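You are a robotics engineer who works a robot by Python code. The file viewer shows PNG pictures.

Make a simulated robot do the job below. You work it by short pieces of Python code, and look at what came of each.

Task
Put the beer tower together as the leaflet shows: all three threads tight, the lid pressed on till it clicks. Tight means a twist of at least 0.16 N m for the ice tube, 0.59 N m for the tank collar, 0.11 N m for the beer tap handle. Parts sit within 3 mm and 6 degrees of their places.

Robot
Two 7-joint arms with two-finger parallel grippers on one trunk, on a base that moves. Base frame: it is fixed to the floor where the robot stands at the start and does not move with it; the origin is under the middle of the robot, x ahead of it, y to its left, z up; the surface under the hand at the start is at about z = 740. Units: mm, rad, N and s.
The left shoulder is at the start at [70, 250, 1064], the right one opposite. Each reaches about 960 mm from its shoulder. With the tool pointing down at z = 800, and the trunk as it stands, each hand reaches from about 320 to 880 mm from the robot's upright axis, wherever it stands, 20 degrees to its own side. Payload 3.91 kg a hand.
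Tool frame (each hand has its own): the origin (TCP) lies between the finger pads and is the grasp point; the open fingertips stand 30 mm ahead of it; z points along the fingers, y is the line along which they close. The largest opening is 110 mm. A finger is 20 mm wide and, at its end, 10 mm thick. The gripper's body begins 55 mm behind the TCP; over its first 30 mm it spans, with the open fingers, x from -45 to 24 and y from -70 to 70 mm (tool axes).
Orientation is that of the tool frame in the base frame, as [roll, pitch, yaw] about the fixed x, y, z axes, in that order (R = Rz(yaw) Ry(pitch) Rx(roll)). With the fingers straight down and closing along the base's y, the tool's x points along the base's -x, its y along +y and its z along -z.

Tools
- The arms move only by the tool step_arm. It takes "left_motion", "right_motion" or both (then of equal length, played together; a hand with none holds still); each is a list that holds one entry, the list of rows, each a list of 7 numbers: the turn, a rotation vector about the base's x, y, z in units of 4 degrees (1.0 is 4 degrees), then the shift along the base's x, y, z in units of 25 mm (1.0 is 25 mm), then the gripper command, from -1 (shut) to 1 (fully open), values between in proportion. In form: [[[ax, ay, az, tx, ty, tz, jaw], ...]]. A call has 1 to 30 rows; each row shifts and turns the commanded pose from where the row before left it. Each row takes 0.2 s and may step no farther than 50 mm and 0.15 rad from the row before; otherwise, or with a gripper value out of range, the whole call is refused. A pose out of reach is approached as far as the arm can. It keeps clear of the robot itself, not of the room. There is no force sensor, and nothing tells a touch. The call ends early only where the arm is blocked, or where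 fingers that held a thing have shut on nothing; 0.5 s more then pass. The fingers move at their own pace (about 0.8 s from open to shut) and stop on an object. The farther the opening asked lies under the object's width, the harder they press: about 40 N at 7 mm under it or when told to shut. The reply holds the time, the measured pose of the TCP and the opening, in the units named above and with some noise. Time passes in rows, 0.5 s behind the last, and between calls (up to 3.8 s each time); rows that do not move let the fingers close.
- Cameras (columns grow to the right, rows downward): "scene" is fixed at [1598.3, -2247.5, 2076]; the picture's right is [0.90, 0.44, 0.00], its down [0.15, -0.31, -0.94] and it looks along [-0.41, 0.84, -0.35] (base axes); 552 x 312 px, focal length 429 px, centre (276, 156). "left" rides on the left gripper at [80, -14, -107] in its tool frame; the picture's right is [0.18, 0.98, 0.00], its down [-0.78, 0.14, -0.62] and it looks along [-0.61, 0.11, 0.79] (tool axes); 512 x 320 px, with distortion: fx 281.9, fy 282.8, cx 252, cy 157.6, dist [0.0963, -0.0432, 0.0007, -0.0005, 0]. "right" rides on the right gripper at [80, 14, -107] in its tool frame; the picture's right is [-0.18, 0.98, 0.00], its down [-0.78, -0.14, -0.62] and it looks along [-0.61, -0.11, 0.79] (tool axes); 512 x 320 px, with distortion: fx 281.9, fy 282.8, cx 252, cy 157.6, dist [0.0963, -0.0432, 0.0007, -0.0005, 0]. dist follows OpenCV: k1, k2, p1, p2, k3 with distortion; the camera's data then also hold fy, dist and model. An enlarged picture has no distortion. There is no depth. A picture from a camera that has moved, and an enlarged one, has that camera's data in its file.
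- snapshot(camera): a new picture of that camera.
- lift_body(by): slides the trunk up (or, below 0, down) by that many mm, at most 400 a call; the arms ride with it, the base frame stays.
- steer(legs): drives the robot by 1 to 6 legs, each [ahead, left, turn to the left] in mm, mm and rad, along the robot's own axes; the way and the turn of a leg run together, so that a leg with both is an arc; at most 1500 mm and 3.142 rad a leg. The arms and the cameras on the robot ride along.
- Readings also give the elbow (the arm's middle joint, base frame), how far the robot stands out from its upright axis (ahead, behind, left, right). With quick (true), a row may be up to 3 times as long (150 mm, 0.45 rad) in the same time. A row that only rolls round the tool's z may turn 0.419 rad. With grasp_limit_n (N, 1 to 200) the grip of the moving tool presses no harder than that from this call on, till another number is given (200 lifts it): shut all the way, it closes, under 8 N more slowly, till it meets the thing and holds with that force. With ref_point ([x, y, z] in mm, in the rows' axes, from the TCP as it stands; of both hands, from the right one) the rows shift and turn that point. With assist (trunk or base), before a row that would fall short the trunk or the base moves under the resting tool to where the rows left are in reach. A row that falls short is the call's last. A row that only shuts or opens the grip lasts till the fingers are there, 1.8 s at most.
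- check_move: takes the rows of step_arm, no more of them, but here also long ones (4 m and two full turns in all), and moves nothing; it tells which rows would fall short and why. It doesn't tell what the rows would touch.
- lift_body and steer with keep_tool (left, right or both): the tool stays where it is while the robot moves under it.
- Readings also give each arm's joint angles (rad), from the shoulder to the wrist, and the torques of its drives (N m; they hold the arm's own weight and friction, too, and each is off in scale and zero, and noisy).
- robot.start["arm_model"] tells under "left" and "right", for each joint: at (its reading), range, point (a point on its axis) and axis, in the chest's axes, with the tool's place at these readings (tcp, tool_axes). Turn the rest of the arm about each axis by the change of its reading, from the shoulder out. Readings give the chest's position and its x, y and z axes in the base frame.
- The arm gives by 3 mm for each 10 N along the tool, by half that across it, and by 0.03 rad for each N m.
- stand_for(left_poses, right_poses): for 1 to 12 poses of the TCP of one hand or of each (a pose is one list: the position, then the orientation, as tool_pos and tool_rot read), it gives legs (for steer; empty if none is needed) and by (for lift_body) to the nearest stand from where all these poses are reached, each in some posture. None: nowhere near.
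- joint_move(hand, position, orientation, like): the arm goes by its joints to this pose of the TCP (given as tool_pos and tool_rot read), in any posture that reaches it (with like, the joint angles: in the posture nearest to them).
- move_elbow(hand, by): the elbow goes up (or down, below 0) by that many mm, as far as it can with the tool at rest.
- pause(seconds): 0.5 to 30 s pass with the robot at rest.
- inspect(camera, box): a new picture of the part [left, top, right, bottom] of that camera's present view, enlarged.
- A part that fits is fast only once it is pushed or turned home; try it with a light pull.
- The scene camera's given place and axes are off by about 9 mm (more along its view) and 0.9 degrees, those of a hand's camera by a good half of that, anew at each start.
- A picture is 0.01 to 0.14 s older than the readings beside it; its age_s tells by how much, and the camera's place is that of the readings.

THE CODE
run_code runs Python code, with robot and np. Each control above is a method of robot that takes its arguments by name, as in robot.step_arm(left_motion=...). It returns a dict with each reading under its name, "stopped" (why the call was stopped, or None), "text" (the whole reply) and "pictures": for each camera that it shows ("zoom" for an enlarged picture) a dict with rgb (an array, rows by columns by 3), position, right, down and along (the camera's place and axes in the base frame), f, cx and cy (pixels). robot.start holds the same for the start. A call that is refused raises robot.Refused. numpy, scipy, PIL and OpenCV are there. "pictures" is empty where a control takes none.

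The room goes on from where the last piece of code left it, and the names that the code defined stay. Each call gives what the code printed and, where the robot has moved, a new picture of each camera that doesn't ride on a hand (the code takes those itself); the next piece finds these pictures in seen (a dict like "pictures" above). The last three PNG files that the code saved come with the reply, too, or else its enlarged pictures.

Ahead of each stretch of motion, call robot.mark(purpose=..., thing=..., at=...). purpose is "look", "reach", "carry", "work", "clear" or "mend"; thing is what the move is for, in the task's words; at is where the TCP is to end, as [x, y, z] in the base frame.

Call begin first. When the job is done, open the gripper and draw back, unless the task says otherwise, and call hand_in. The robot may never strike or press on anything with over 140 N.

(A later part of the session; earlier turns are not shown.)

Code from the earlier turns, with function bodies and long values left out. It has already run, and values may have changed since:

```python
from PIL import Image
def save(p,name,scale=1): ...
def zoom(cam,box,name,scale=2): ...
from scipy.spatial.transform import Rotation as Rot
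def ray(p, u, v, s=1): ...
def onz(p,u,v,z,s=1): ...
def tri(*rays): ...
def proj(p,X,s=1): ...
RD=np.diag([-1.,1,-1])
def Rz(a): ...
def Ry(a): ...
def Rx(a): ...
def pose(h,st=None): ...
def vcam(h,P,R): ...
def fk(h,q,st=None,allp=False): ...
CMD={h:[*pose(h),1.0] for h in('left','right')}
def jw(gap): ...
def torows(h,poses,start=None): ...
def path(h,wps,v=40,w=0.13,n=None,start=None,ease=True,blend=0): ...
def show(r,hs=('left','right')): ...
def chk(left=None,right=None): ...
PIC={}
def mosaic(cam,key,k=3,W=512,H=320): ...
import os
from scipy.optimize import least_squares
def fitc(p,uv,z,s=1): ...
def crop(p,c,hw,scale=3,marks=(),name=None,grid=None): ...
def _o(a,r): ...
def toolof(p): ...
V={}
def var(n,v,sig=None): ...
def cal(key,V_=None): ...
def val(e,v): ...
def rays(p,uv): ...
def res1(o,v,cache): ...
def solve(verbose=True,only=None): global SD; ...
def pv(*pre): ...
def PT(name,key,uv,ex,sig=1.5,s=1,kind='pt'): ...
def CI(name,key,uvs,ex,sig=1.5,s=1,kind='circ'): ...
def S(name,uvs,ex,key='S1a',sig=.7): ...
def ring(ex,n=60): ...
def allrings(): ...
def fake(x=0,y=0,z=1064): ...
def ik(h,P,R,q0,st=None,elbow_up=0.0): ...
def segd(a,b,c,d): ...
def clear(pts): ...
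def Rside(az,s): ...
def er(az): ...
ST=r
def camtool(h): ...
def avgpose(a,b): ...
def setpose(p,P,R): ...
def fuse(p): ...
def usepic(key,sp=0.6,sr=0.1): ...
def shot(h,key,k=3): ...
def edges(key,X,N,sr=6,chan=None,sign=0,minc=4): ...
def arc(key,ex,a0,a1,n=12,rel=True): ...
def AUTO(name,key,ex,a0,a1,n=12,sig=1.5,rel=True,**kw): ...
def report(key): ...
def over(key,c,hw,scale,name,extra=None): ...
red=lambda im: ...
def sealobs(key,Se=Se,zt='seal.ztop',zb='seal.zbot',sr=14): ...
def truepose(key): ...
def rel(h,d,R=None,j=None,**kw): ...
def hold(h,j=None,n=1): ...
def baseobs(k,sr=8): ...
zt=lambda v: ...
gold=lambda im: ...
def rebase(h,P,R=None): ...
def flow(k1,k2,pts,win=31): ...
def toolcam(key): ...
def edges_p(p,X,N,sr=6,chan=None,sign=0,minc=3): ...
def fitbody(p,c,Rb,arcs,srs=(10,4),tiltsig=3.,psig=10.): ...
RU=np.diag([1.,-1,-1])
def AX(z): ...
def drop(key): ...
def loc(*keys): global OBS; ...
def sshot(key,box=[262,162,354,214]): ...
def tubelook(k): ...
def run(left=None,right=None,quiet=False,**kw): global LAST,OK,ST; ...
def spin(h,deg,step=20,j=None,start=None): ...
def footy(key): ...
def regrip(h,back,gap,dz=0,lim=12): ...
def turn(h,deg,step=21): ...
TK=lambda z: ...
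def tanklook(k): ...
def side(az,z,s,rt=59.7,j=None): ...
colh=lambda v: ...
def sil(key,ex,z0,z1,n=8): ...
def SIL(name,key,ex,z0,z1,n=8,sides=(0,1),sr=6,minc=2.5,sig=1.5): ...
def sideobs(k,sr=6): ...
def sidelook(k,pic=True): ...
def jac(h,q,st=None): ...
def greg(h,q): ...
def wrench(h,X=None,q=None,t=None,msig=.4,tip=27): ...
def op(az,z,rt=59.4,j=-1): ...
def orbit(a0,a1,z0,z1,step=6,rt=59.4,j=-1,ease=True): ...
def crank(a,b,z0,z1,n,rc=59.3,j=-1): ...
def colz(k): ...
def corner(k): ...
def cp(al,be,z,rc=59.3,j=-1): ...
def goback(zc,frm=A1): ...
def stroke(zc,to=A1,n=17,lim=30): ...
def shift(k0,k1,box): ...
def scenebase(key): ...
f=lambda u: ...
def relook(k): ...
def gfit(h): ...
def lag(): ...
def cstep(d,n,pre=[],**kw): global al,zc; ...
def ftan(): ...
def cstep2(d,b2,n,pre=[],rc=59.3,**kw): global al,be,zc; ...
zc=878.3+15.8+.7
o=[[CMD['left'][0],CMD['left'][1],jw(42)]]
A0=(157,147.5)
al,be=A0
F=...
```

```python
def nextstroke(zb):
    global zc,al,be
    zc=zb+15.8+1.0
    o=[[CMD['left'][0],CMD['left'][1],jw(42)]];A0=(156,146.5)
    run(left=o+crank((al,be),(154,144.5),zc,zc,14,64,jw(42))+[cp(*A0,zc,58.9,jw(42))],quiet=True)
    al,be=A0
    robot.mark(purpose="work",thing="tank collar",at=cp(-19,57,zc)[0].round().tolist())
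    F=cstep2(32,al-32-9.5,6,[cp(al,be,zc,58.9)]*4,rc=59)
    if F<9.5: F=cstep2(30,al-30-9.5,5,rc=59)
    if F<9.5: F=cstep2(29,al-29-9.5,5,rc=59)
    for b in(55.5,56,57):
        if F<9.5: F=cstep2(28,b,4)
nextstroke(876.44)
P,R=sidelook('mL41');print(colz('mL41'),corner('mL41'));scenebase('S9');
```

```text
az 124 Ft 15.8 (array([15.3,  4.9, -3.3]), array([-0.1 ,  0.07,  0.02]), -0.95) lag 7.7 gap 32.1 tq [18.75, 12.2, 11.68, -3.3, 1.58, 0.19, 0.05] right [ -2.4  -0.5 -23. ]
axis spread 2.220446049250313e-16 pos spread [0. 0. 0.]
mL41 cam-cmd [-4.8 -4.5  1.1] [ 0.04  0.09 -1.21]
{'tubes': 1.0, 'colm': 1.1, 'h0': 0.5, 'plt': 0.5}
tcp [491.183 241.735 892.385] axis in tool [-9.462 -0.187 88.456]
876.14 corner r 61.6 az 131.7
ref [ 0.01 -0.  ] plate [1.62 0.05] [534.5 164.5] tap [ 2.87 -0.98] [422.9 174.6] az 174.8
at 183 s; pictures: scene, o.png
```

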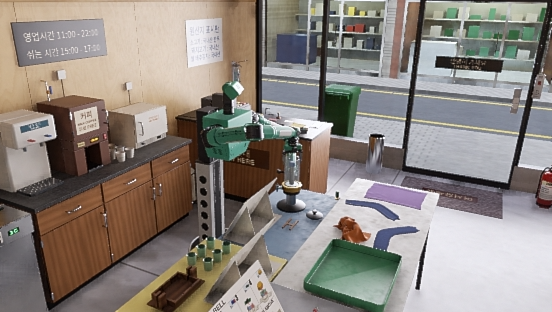

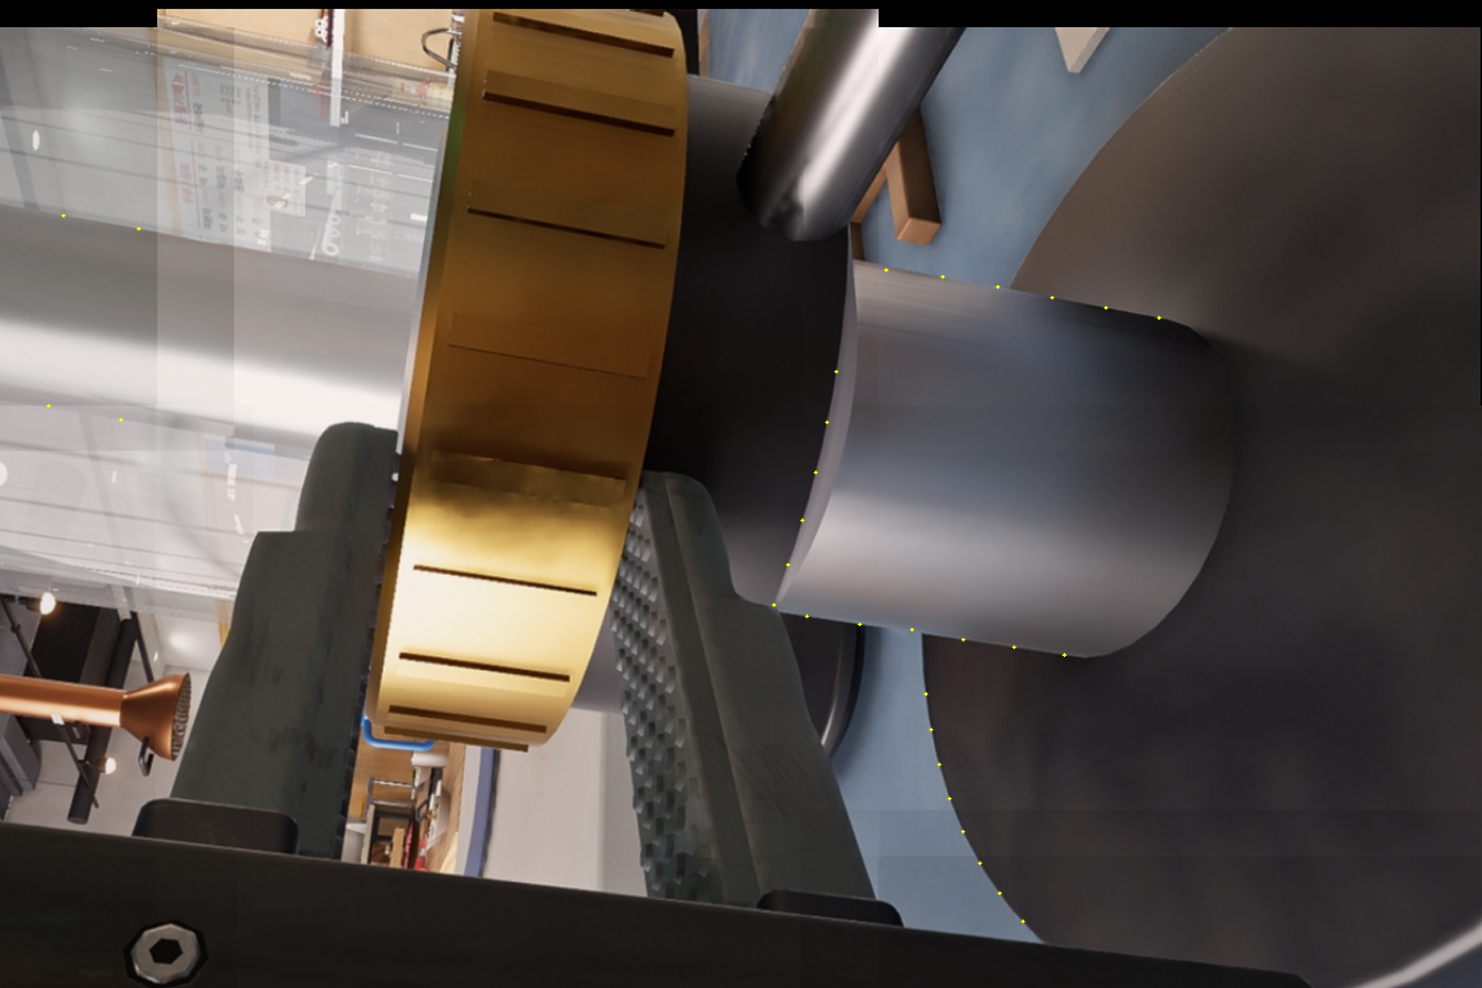

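```python
print(wrench('right'))
F=cstep2(3,be+1,3,rc=60.3)
P,R=sidelook('mL42');print(colz('mL42'),corner('mL42'));scenebase('S10');print(wrench('right'))
```

```text
(array([ -2.4,  -0.5, -23. ]), array([-0.09, -0.15,  0.03]), 0.03)
az 121 Ft 18.4 (array([15.8,  9.5, -0.7]), array([-0.03,  0.24, -0.2 ]), -1.36) lag 7.7 gap 32.3 tq [21.46, 14.8, 12.85, -4.12, 1.6, 0.63, 0.23] right [ -2.   -1.9 -22.7]
axis spread 1.1102230246251565e-16 pos spread [0. 0. 0.]
mL42 cam-cmd [-5.4 -6.4  0.5] [ 0.06  0.28 -1.55]
{'tubes': 1.0, 'colm': 1.7, 'h0': 1.5, 'plt': 0.5}
tcp [492.168 242.383 892.499] axis in tool [-7.311 -0.355 88.75 ]
876.18 corner r 61.2 az 130.3
ref [ 0.01 -0.  ] plate [1.64 0.05] [534.6 164.5] tap [ 2.88 -0.98] [422.9 174.6] az 174.8
(array([ -2. ,  -1.9, -22.7]), array([ 0.06, -0.03,  0.25]), 0.25)
at 184 s; pictures: scene, o.png
```

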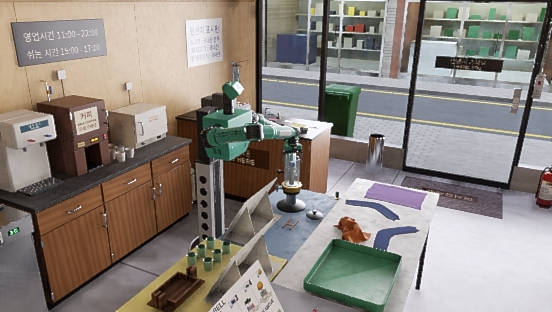

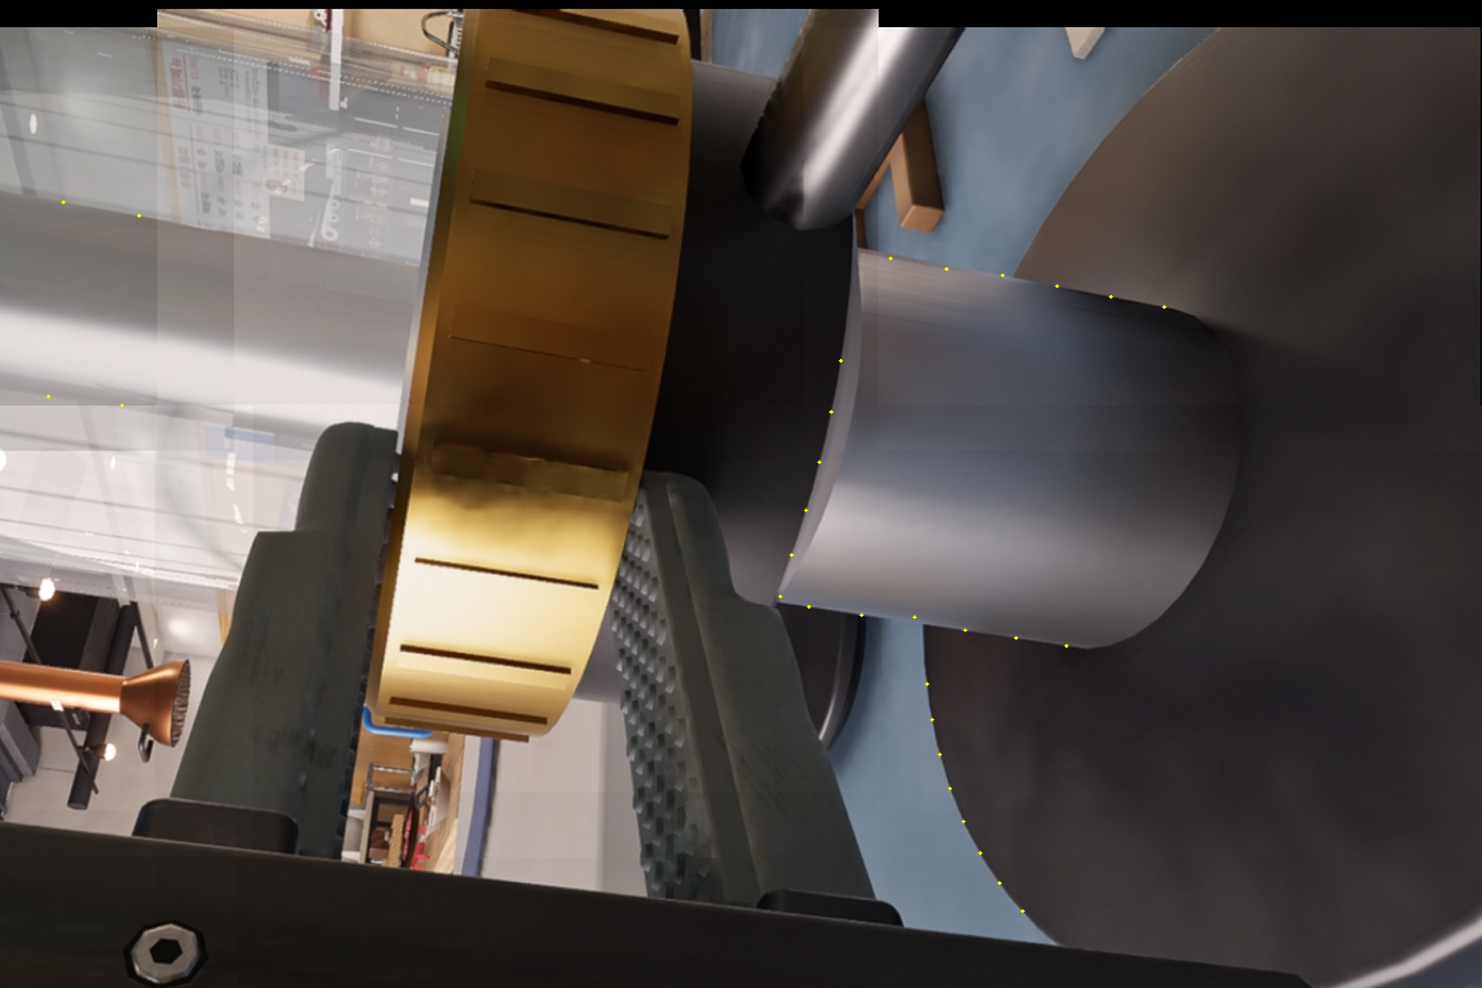

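```python
V['base.x'],V['base.y']=534.7,164.2;V['tap.x'],V['tap.y']=423.2,174.2
def Rinc(g,lam=45):
    l=np.radians(lam);z=-np.sin(l)*er(g)-[0,0,np.cos(l)];x=np.cos(l)*er(g)-[0,0,np.sin(l)];return np.array([x,np.cross(z,x),z]).T
def hp(G,g,j,back=0,gl=16): R=Rinc(g);return [np.array(G,float)-(gl+back)*R[:,2],R,j]
GH=np.array([V['han.x'],V['han.y'],740.1+52]);TP=lambda z:np.array([V['tap.x'],V['tap.y'],z])
Pn,Rn=PIC['mL42']['true'];Pn=Pn+[-1.1,1.1,-.5];Rn=CMD['left'][1]
rl=[[Pn,Rn,-1],[Pn,Rn,jw(46)],[Pn+12*er(116),Rn,jw(48)]]
pre=hp(GH,180,jw(60),42);Rm=Rot.from_rotvec(Rot.from_matrix(pre[1]@Rn.T).as_rotvec()*0.5).as_matrix()@Rn
pl=path('left',[(Pn+35*er(116),Rn,jw(50)),((570,385,905),Rm,jw(56)),pre],start=rl[-1],blend=1)
LD=lambda z:np.array([V['lid.x'],V['lid.y'],z])
Pr=np.array([533.6,164.8,1084.5]);Rr=CMD['right'][1]
rr=[[Pr+[0,0,-5],Rr,-1],[Pr,Rr,-1],[Pr,Rr,1]]
pr=path('right',[(Pr+[0,0,66],None,1),((690,108,1140),None,jw(80)),(LD(1000),None,jw(60)),(LD(838),None,jw(56))],start=rr[-1],v=34,blend=.5)
print(len(pl),len(pr));n=max(len(pl),len(pr));pl+=[pl[-1]]*(n-len(pl));pr+=[pr[-1]]*(n-len(pr))
chk(left=rl+pl+[hp(GH,180,0)],right=rr+pr+[[LD(787),Rr,0]])
q=np.array(ST['left_joint angles'])
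for P,R_,_ in pl[::4]+[hp(GH,180,0)]+[hp(TP(931),g,0) for g in(200,225,265,225,175,130,85)]:
    q,e,pts=ik('left',P,R_,q);print(q.round(2),round(e,1),pts[3].round(),pts[5].round(),clear(pts))
q=np.array(ST['right_joint angles'])
for P,R_,_ in pr[::4]+[[LD(787),Rr,0]]:
    q,e,pts=ik('right',P,R_,q);print('R',q.round(2),round(e,1),pts[3].round(),pts[5].round(),clear(pts))
```

```text
14 17
every row is in reach
[ 0.79  0.97 -1.6   1.9   0.83  0.46  1.63] 0.0 [ 237.  725. 1067.] [399. 442. 892.] {'leaf': 455, 'tower': 309}
[ 1.02  1.11 -1.65  1.96  0.76  0.04  1.58] 0.0 [ 232.  754. 1132.] [437. 490. 972.] {'leaf': 483, 'tower': 340}
[ 1.15  1.03 -1.65  1.85  0.7  -0.4   1.43] 0.0 [ 269.  738. 1143.] [ 499.  481. 1007.] {'leaf': 469, 'tower': 319}
[ 1.2   0.75 -1.72  1.51  0.49 -0.73  1.36] 0.0 [ 350.  664. 1125.] [591. 426. 974.] {'leaf': 425, 'tower': 268}
[ 1.21  0.71 -1.73  1.46  0.47 -0.76  1.34] 0.0 [ 360.  652. 1122.] [603. 419. 967.] {'leaf': 422, 'tower': 264}
[ 1.18  0.63 -1.73  1.28  0.49 -0.67  1.31] 0.0 [ 374.  625. 1106.] [633. 419. 938.] {'leaf': 433, 'tower': 274}
[ 1.35  0.15 -1.9   2.18  0.66 -2.01  2.37] 0.0 [ 452.  449. 1143.] [ 286.  124. 1077.] {'leaf': 252, 'tower': 203}
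[ 1.48  0.01 -1.96  2.    1.08 -2.01  2.82] 0.0 [ 464.  392. 1195.] [ 320.   71. 1077.] {'leaf': 203, 'tower': 163}
[ 1.49 -0.03 -1.91  1.65  1.52 -2.01  3.  ] 45.5 [ 463.  377. 1200.] [ 437.   29. 1076.] {'leaf': 98, 'tower': 93}
[ 1.5   0.   -1.97  2.    1.09 -2.    2.82] 0.0 [ 464.  390. 1200.] [ 320.   71. 1077.] {'leaf': 203, 'tower': 163}
[ 1.71  0.12 -2.23  2.32  0.58 -1.54  2.37] 0.0 [ 462.  437. 1279.] [ 278.  187. 1077.] {'leaf': 292, 'tower': 228}
[ 1.89  0.32 -2.49  2.36  0.04 -0.81  2.01] 0.0 [ 433.  521. 1343.] [ 329.  286. 1077.] {'leaf': 331, 'tower': 238}
[ 1.9   0.48 -2.47  2.12 -0.28  0.08  1.65] 0.0 [ 411.  581. 1338.] [ 436.  319. 1077.] {'leaf': 323, 'tower': 184}
R [ 1.89  0.28 -1.82  1.71 -1.28  1.38 -1.  ] 0.0 [ 438. -187. 1355.] [ 534.  165. 1291.] {'leaf': 312, 'tower': 201}
R [ 1.91  0.29 -1.81  1.45 -1.23  1.48 -1.24] 0.0 [ 435. -188. 1361.] [ 614.  136. 1335.] {'leaf': 346, 'tower': 259}
R [ 1.81  0.21 -1.91  1.14 -1.23  1.42 -1.5 ] 0.0 [ 452. -160. 1325.] [ 705.  106. 1278.] {'leaf': 309, 'tower': 256}
R [ 1.64  0.14 -2.01  0.98 -1.26  1.26 -1.58] 0.0 [ 465. -132. 1254.] [ 731.  103. 1146.] {'leaf': 221, 'tower': 196}
R [ 1.45  0.07 -2.06  0.81 -1.3   1.13 -1.64] 0.0 [ 463. -104. 1180.] [ 731.  103. 1028.] {'leaf': 137, 'tower': 169}
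R [ 1.36  0.02 -2.09  0.68 -1.28  1.09 -1.71] 0.0 [ 457.  -82. 1144.] [731. 103. 977.] {'leaf': 99, 'tower': 161}
at 184 s; pictures: scene
```

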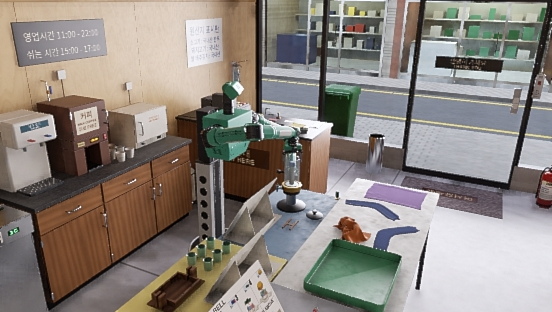

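```python
HN=lambda z:np.array([V['han.x'],V['han.y'],z])
Rh=Rz(20)@RD;Rm=Rot.from_rotvec(Rot.from_matrix(Rh@Rn.T).as_rotvec()*0.45).as_matrix()@Rn
pl=path('left',[(Pn+35*er(116),Rn,jw(50)),((570,375,915),Rm,jw(56)),(HN(885),Rh,jw(56)),(HN(858),Rh,jw(56))],start=rl[-1],blend=.8,v=32)
pr=path('right',[(Pr+[0,0,66],None,1),((690,108,1140),None,jw(80)),(LD(1000),None,jw(60)),(LD(838),None,jw(56))],start=rr[-1],v=34,blend=.5)
n=max(len(pl),len(pr));pl+=[pl[-1]]*(n-len(pl));pr+=[pr[-1]]*(n-len(pr))
r=chk(left=rl+pl+[[HN(808),Rh,0]],right=rr+pr+[[LD(787),Rr,0]])
if 'every row is in reach' in r['text']:
    robot.mark(purpose="clear",thing="tank collar",at=rl[-1][0].round().tolist())
    run(left=[rl[0],rl[1],rl[1],rl[2]],right=hold('right')+rr,grasp_limit_n=200)
    assert ST['right_finger_gap']>107
    robot.mark(purpose="reach",thing="lid",at=LD(787).round().tolist())
    run(left=pl,right=pr);print(clear(fk('right',ST['right_joint angles'],allp=True)[2]))
    m=shot('right','mR21');m=shot('left','mL43');scenebase('S11');zoom('scene',[255,150,347,225],'a.png',3)
```

```text
left hand would fall short: row 11, 12, 13, 14, 15, 16, 17, 18, 19, 20, 21 (row 11: joint 3, 7 at its end (1 is at the shoulder); short by 16.0 mm and 0.07 rad; another posture of the arm reaches the last pose; with assist the robot looks for a place from which the rows are in reach)
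at 184 s; pictures: scene
```

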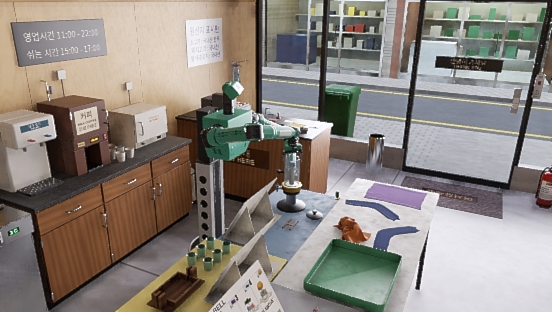

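```python
q0,e,_=ik('left',Pn+35*er(116),Rn,np.array(ST['left_joint angles']))
def jpath(h,q0,q1,n,A,Bq,j):
    out=[];P0,R0_=fk(h,q0);P1,R1_=fk(h,q1)
    for t in np.linspace(0,1,n+1)[1:]:
        P,R=fk(h,q0+(q1-q0)*t);R=Rot.from_matrix(R).as_matrix();out.append([P,R,j])
    out[-1]=[Bq[0],Bq[1],j];return out
for yaw in(10,0):
    Rh=Rz(yaw)@RD;q1,e,_=ik('left',HN(885),Rh,np.array([1.4,.5,-1.9,1.0,1.7,-1.2,.9]));print(q0.round(2),q1.round(2),e)
    mid=jpath('left',q0,q1,15,None,(HN(885),Rh),jw(56))
    pl=[[Pn+35*er(116),Rn,jw(50)]]+mid+[[HN(868),Rh,jw(56)],[HN(858),Rh,jw(56)]]
    rows=np.array(torows('left',pl,rl[-1]));print('max step',np.linalg.norm(rows[:,:3],axis=1).max()*4,np.linalg.norm(rows[:,3:6],axis=1).max()*25)
    print([tuple(p[0].round().astype(int).tolist()) for p in pl])
    r=chk(left=rl+pl+[[HN(808),Rh,0],[TP(960)+[0,150,0],Rz(40)@RD,0],[TP(960)+[0,100,0],Rz(-50)@RD,0]])
    if 'every row is in reach' in r['text']:break
```

```text
[ 0.79  0.99 -1.61  1.91  0.82  0.47  1.62] [ 1.43  0.37 -1.81  0.75  1.7  -1.28  0.55] 0.0007356578847730564
max step 8.662584598808348 46.503084848967106
[(476, 275, 892), (511, 280, 862), (545, 287, 836), (578, 297, 813), (608, 309, 794), (636, 322, 780), (661, 336, 770), (684, 350, 764), (704, 364, 764), (722, 378, 768), (737, 390, 777), (750, 400, 791), (761, 408, 808), (769, 414, 830), (775, 418, 856), (778, 419, 885), (778, 419, 868), (778, 419, 858)]
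every row is in reach
at 184 s; pictures: scene
```

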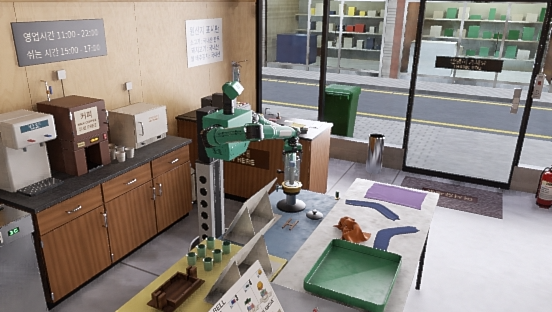

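```python
def wpath(h,q0,q1,Ps,j):
    out=[];n=len(Ps)
    for i,Pd in enumerate(Ps):
        qn=q0+(q1-q0)*(i+1)/n
        f=least_squares(lambda a:np.r_[fk(h,np.r_[a,qn[4:]])[0]-Pd,(a-qn[:4])*2],qn[:4]);P,R=fk(h,np.r_[f.x,qn[4:]]);out.append([np.array(Pd),Rot.from_matrix(R).as_matrix(),j])
    return out
n=16;t=np.linspace(0,1,n+1)[1:,None];Ps=(1-t)**2*(Pn+35*er(116))+2*t*(1-t)*np.array([560,380,900])+t**2*HN(885)
mid=wpath('left',q0,q1,Ps,jw(56));mid[-1][1]=Rh
pl=[[Pn+35*er(116),Rn,jw(50)]]+mid+[[HN(868),Rh,jw(56)],[HN(858),Rh,jw(56)]]
rows=np.array(torows('left',pl,rl[-1]));print('steps',(np.linalg.norm(rows[:,:3],axis=1)*4).round(1),np.linalg.norm(rows[:,3:6],axis=1).max()*25)
def handpts(P,R,gap=56): return P+np.array([[x,y,z] for x,y,z in[(10,gap/2+10,30),(-10,gap/2+10,30),(10,-gap/2-10,30),(-10,-gap/2-10,30),(24,60,-55),(24,-60,-55),(-45,60,-55),(-45,-60,-55),(98,30,-107),(98,-30,-107)]])@R.T
print([(round(np.linalg.norm(handpts(P,R)[:,:2]-AX(0)[:2],axis=1).min()),round(handpts(P,R)[:,2].min())) for P,R,_ in pl])
pr=pr+[pr[-1]]*(len(pl)-len(pr))
r=chk(left=rl+pl+[[HN(808),Rh,0]],right=rr+pr+[[LD(787),Rr,0]])
```

```text
steps [0.  6.6 6.5 6.3 6.2 6.1 6.  6.  6.  6.  6.1 6.3 6.4 6.4 6.4 6.3 6.8 0.  0. ] 27.32172762205838
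[(95, 832), (98, 837), (102, 843), (107, 848), (115, 847), (124, 846), (136, 846), (149, 846), (163, 846), (179, 846), (192, 847), (203, 848), (216, 849), (228, 851), (234, 852), (244, 854), (258, 855), (258, 838), (258, 828)]
every row is in reach
at 184 s; pictures: scene
```

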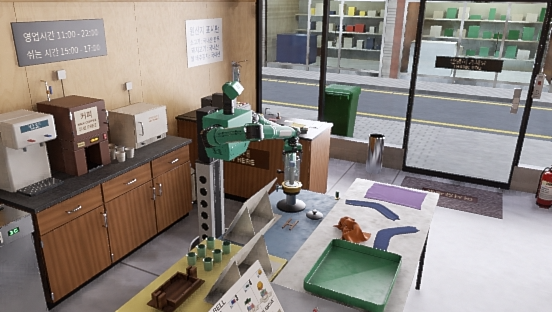

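```python
robot.mark(purpose="clear",thing="tank collar",at=rl[-1][0].round().tolist())
run(left=[rl[0],rl[1],rl[1],rl[2]],right=rr+[rr[-1]],grasp_limit_n=200)
assert ST['right_finger_gap']>107
robot.mark(purpose="reach",thing="lid",at=LD(787).round().tolist())
run(left=pl,right=pr);print(clear(fk('right',ST['right_joint angles'],allp=True)[2]))
m=shot('right','mR21');m=shot('left','mL43');scenebase('S11');zoom('scene',[255,150,347,225],'a.png',3);
```

```text
t 186.0 stopped None
left pos [486.5 253.7 890.4] err [ 0.7 -0.6 -1.6] rot err [-0.06  0.42 -0.31] gap 49.1 
   q [0.777, 0.937, -1.578, 1.906, 0.845, 0.417, 1.597] 
   tq [14.44, 8.3, 7.41, 5.3, 0.02, 1.14, -0.08] elbow [244.9, 718.7, 1055.9]
right pos [ 532.   166.1 1082.7] err [-1.6  1.3 -1.8] rot err [-0.02  0.02 -0.01] gap 110.0 
   q [1.892, 0.29, -1.85, 1.747, -1.297, 1.34, -0.97] 
   tq [22.56, 0.39, 8.42, -2.78, -0.03, -0.04, -0.01] elbow [444.3, -187.4, 1354.5]
t 190.8 stopped None
left pos [779.1 420.3 857.3] err [ 0.8  1.  -0.7] rot err [ 0.15  0.03 -0.11] gap 55.8 
   q [1.503, 0.333, -2.122, 0.77, 1.955, -1.133, 0.539] 
   tq [30.16, 1.15, 5.91, -3.6, -0.02, -0.08, -0.12] elbow [449.5, 520.9, 1201.5]
right pos [730.3 105.1 835.2] err [-0.6  2.6 -2.8] rot err [ 0.15 -0.23  0.1 ] gap 56.7 
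   q [1.422, 0.119, -1.944, 0.885, -1.436, 1.168, -1.588] 
   tq [28.17, -0.52, 5.84, -1.48, -0.05, -0.03, 0.02] elbow [467.4, -118.3, 1168.6]
{'leaf': 132, 'tower': 172}
axis spread 1.1102230246251565e-16 pos spread [0. 0. 0.]
mR21 cam-cmd [-1.3  3.3 -1.3] [ 0.12 -0.12  0.13]
axis spread 1.1102230246251565e-16 pos spread [0. 0. 0.]
mL43 cam-cmd [ 1.5 -0.4 -0.9] [ 0.22 -0.02 -0.11]
ref [0.01 0.11] plate [1.9  0.05] [534.8 164.6] tap [ 2.95 -0.85] [423.2 174.3] az 175.0
at 191 s; pictures: scene, mR21.png, mL43.png, a.png
```

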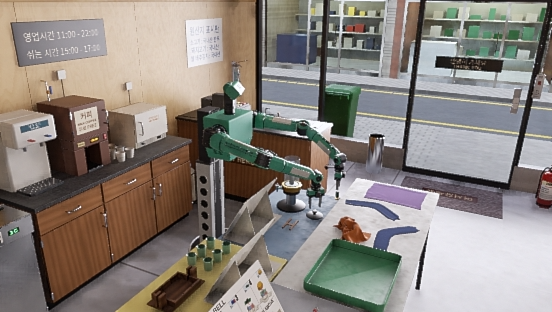

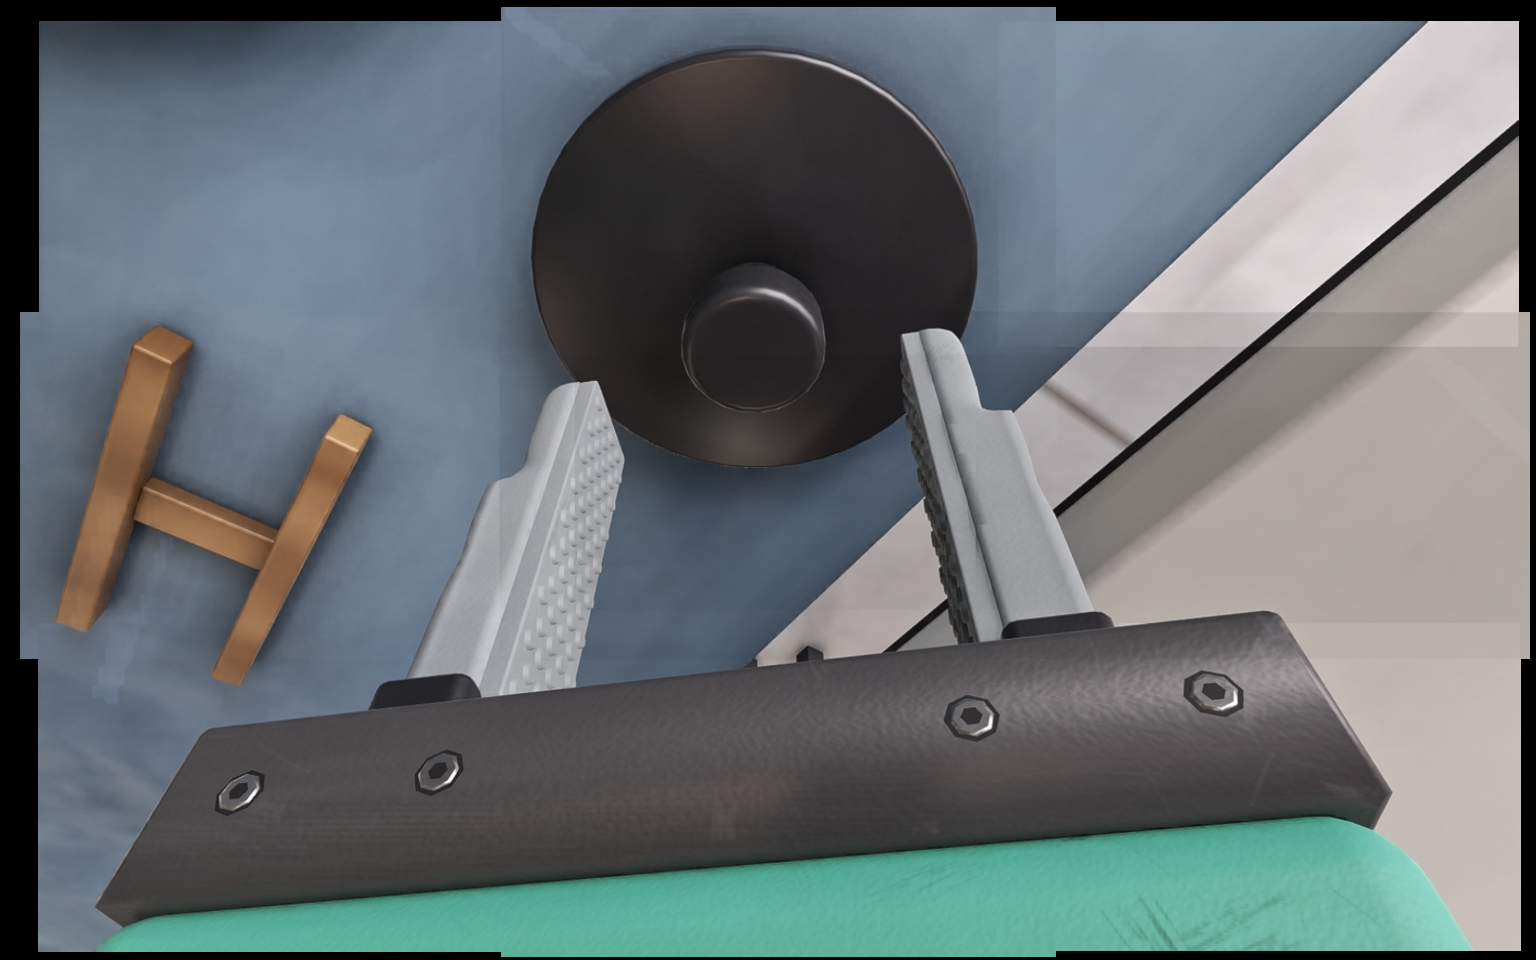

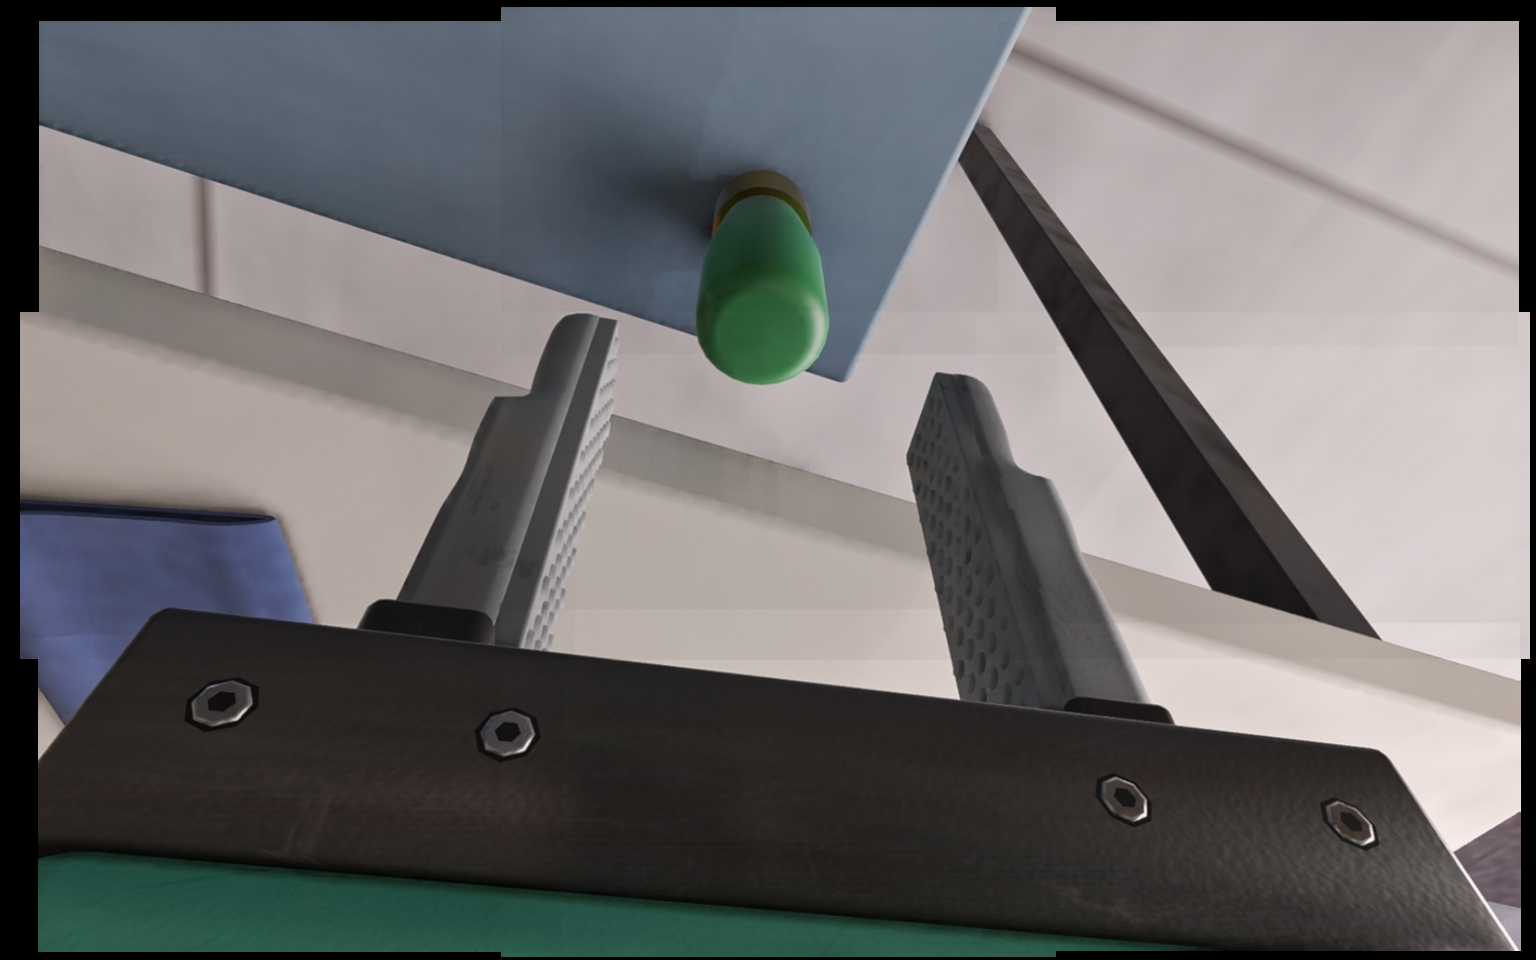

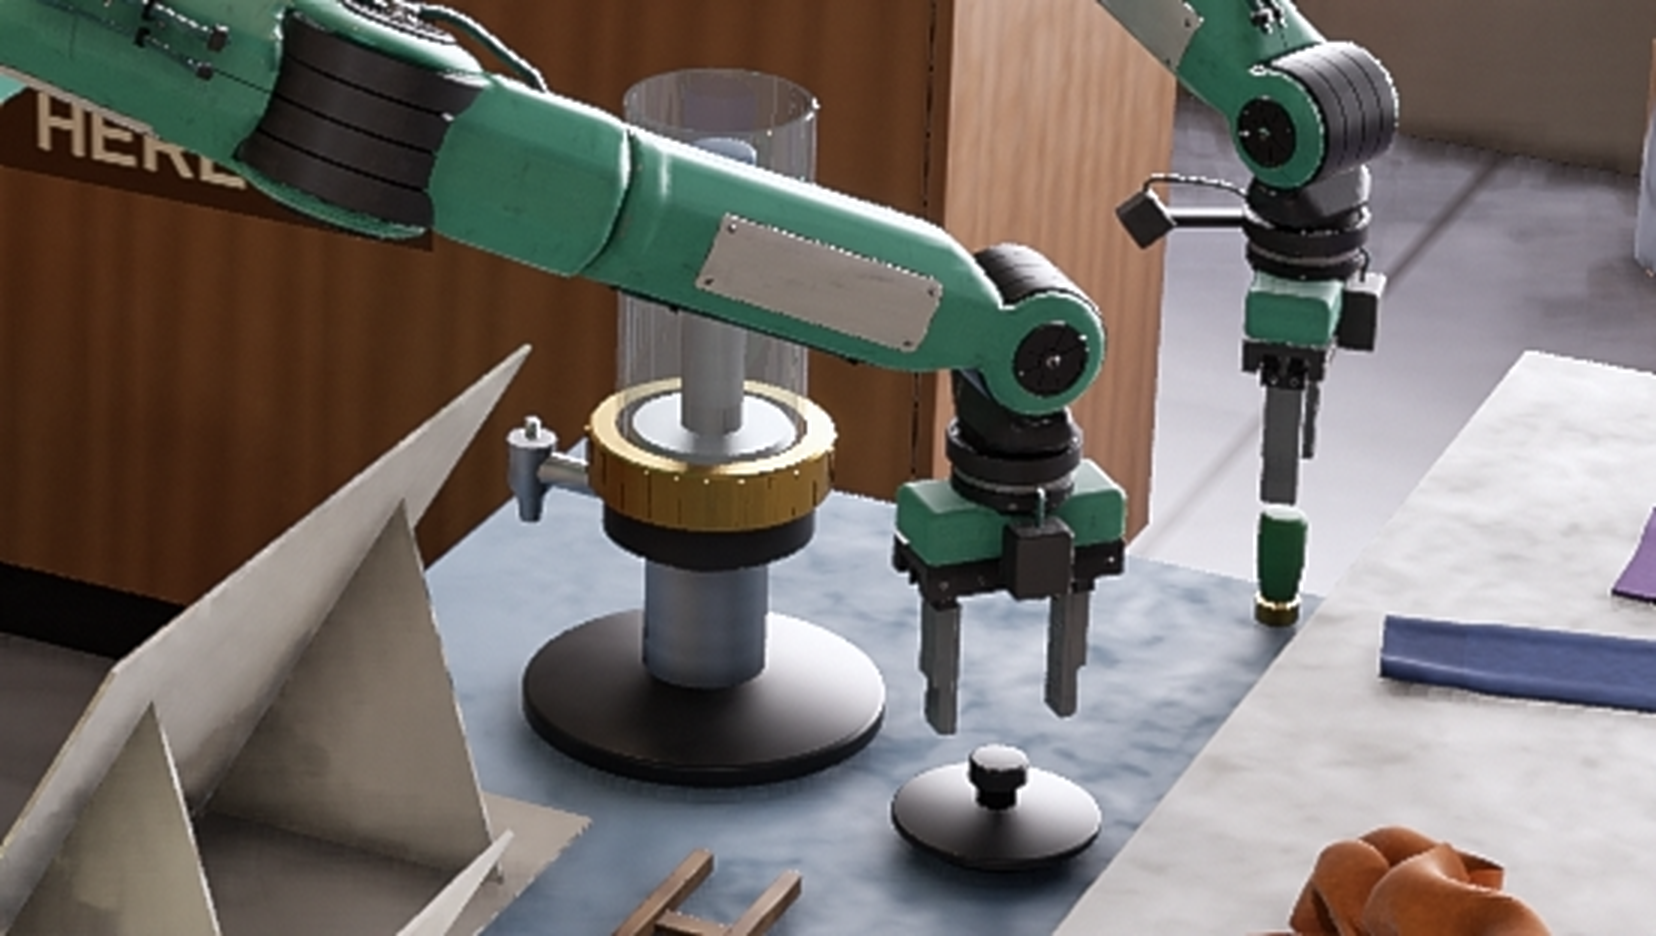

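```python
def zat(p,uv,xy,r):
    o,d=rays(p,uv);w=o[:2]-xy[:2];A=(d[:,:2]**2).sum(1);Bq=d[:,:2]@w;t=(-Bq-np.sqrt(np.maximum(Bq**2-A*(w@w-r**2),0)))/A;return o[2]+t*d[:,2]
p=cal('S0b');print('neck foot',zat(p,(np.array([1071,538])+.5)/3-.5,LD(0),10.5),'head foot',zat(p,(np.array([1072,511])+.5)/3-.5,LD(0),15.7),'rim',zat(p,(np.array([[1070,612],[1070,621]])+.5)/3-.5,LD(0),55))
p=cal('mR21');cl,Rb,U1,e=fitbody(p,LD(753),np.eye(3),[(0,55.1,70,290,40),(-3.5,55.1,-35,35,10)],srs=(14,4),tiltsig=.1);print('lid',cl,e,'knob',onz(p,753,351,784.1),toolof(PIC['mR21'])[0])
p=cal('mL43');ch,Rb,U2,e=fitbody(p,HN(740.1),np.eye(3),[(0,12.3,-60,60,14),(13,12.3,-50,50,10),(60.5,14,75,110,5),(60.5,14,-110,-75,5)],srs=(7,4),tiltsig=.1,psig=1);print('handle',ch,e,'top',onz(p,763,332,805.2),toolof(PIC['mL43'])[0])
a=crop(PIC['mR21'],(760,260),(260,260),1.5,[(U1,(255,255,0))]);b=crop(PIC['mL43'],(760,280),(130,130),3,[(U2,(255,255,0))]);Image.fromarray(np.hstack([a,b])).save('o.png')
crop(PIC['S0b'],(357,180),(60,40),9,[],'a.png',10);
```

```text
neck foot [759.423] head foot [773.071] rim [753.38  749.776]
lid [731.808 101.616 750.157] 0.39447556690850494 knob [730.403 103.737 784.1  ] [729.928 105.428 835.934]
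handle [779.57  417.895 740.522] 0.1576334590772761 top [779.482 418.243 805.2  ] [779.469 419.575 857.216]
at 191 s; pictures: o.png, a.png
```

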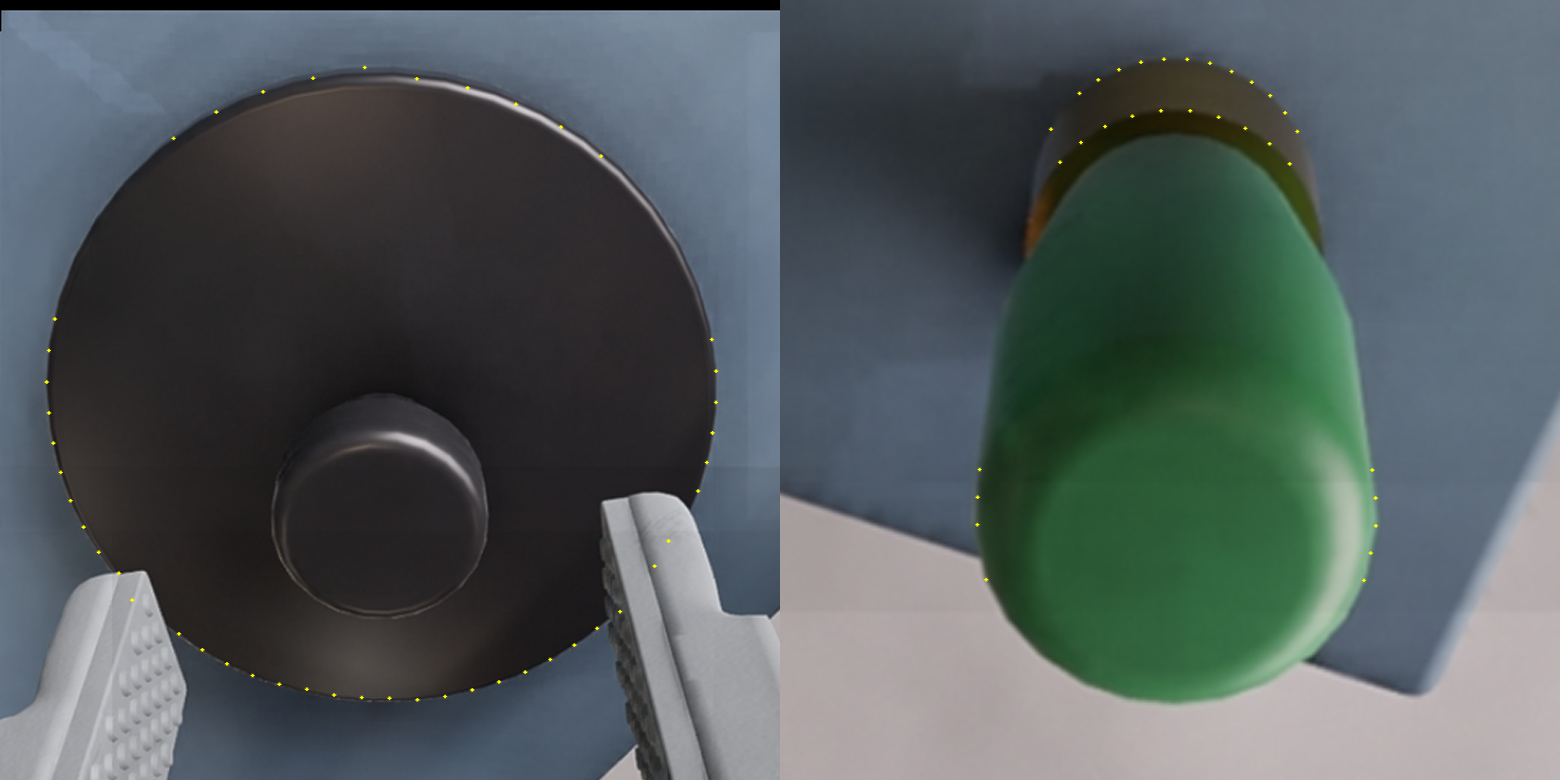

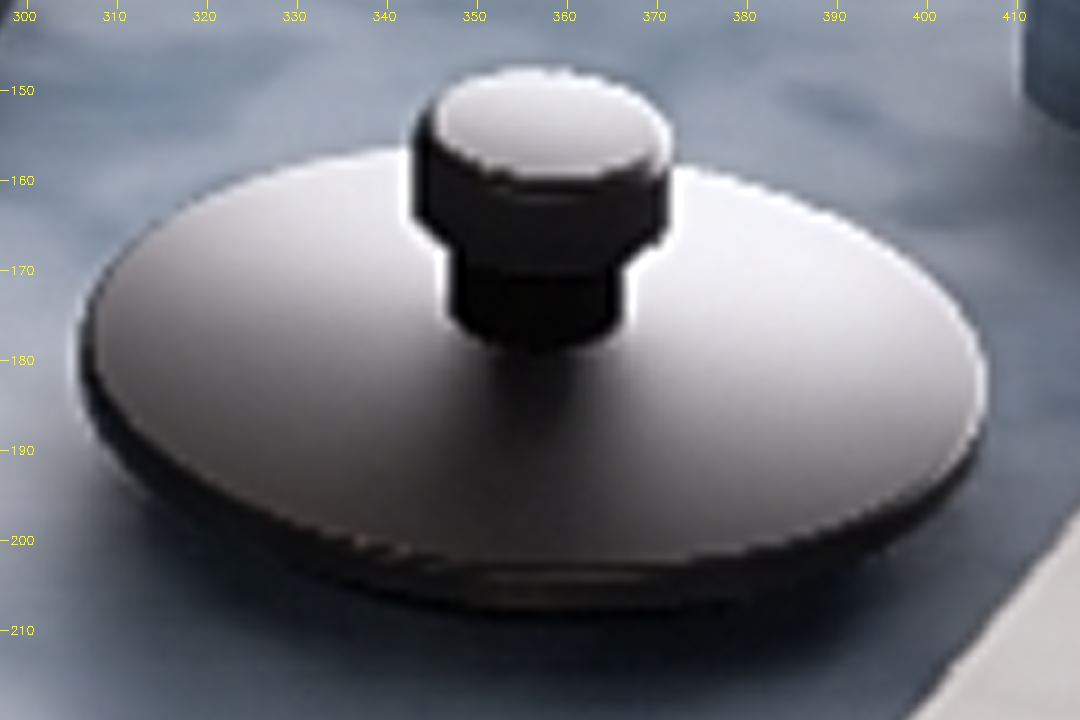

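```python
rebase('right',[729.9,105.4,835.9]);rebase('left',HN(857.2)+[0,1.5,0])
r=run(right=path('right',[((731,102.7,790),None,jw(48))],n=4),left=path('left',[(HN(811),None,jw(46))],n=4))
print(clear(fk('right',ST['right_joint angles'],allp=True)[2]),wrench('right'))
r=run(right=hold('right',-1,4),left=hold('left',-1,4))
m=shot('right','mR22');m=shot('left','mL44');os.remove('mR22.png');os.remove('mL44.png')
lidarcs=[(0,55.1,55,100,10),(0,55.1,-100,-55,10),(0,55.1,165,195,6),(-3,55.1,-35,35,12)]
hanarcs=[(0,12.3,-60,60,14),(13,12.3,-50,50,10)]
cl,Rl,U1,e=fitbody(toolcam('mR22'),[0,0,38],RU,lidarcs,srs=(14,4),tiltsig=.1);print('lid in tool',cl,Rl[:,2],e)
ch,Rb,U2,e=fitbody(toolcam('mL44'),[0,0,71],RU,hanarcs,srs=(7,4),tiltsig=.1,psig=1);print('handle in tool',ch,e)
a=crop(PIC['mR22'],(760,380),(330,300),1.3,[(U1,(255,255,0))]);b=crop(PIC['mL44'],(760,400),(195,195),2,[(U2,(255,255,0))]);Image.fromarray(np.hstack([a,b])).save('o.png')
```

```text
t 193.1 stopped None
left pos [778.1 420.1 810.8] err [-0.2  0.8 -0.2] rot err [-0.1   0.39  0.23] gap 45.0 
   q [1.407, 0.284, -2.089, 0.646, 1.943, -1.114, 0.492] 
   tq [29.8, 1.27, 4.92, -3.85, 0.01, 0.0, -0.07] elbow [449.6, 501.6, 1162.7]
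right pos [729.3 101.  793.2] err [-1.7 -1.7  3.2] rot err [ 0.11 -0.1   0.1 ] gap 49.1 
   q [1.349, 0.087, -1.95, 0.789, -1.449, 1.127, -1.637] 
   tq [27.98, -0.62, 5.1, -1.19, -0.1, -0.13, 0.05] elbow [458.7, -110.8, 1140.1]
{'leaf': 101, 'tower': 170} (array([ 0. , -0.3, -0.4]), array([ 0.05, -0.08, -0.05]), -0.11)
t 194.4 stopped None
left pos [778.  420.3 810.5] err [-0.3  1.  -0.5] rot err [-0.11  0.45  0.23] gap 26.1 
   q [1.405, 0.283, -2.086, 0.642, 1.944, -1.115, 0.489] 
   tq [30.34, 1.5, 4.94, -3.6, 0.01, 0.04, -0.06] elbow [449.6, 501.6, 1162.7]
right pos [729.2 100.8 793.1] err [-1.8 -1.9  3.1] rot err [0.15 0.02 0.05] gap 30.2 
   q [1.349, 0.087, -1.95, 0.789, -1.449, 1.129, -1.637] 
   tq [27.42, -0.64, 4.82, -1.15, -0.06, -0.05, 0.01] elbow [458.7, -110.8, 1140.1]
axis spread 1.1102230246251565e-16 pos spread [0. 0. 0.]
mR22 cam-cmd [-0.1 -1.3  2.4] [0.12 0.14 0.23]
axis spread 1.1102230246251565e-16 pos spread [0. 0. 0.]
mL44 cam-cmd [ 2.8 -1.1 -0.8] [-0.01  0.38  0.21]
lid in tool [-0.659 -0.278 41.319] [ 0. -0. -1.] 0.5369882404225454
handle in tool [-0.583 -0.155 70.691] 0.24898126812889712
at 194 s; pictures: scene, o.png
```

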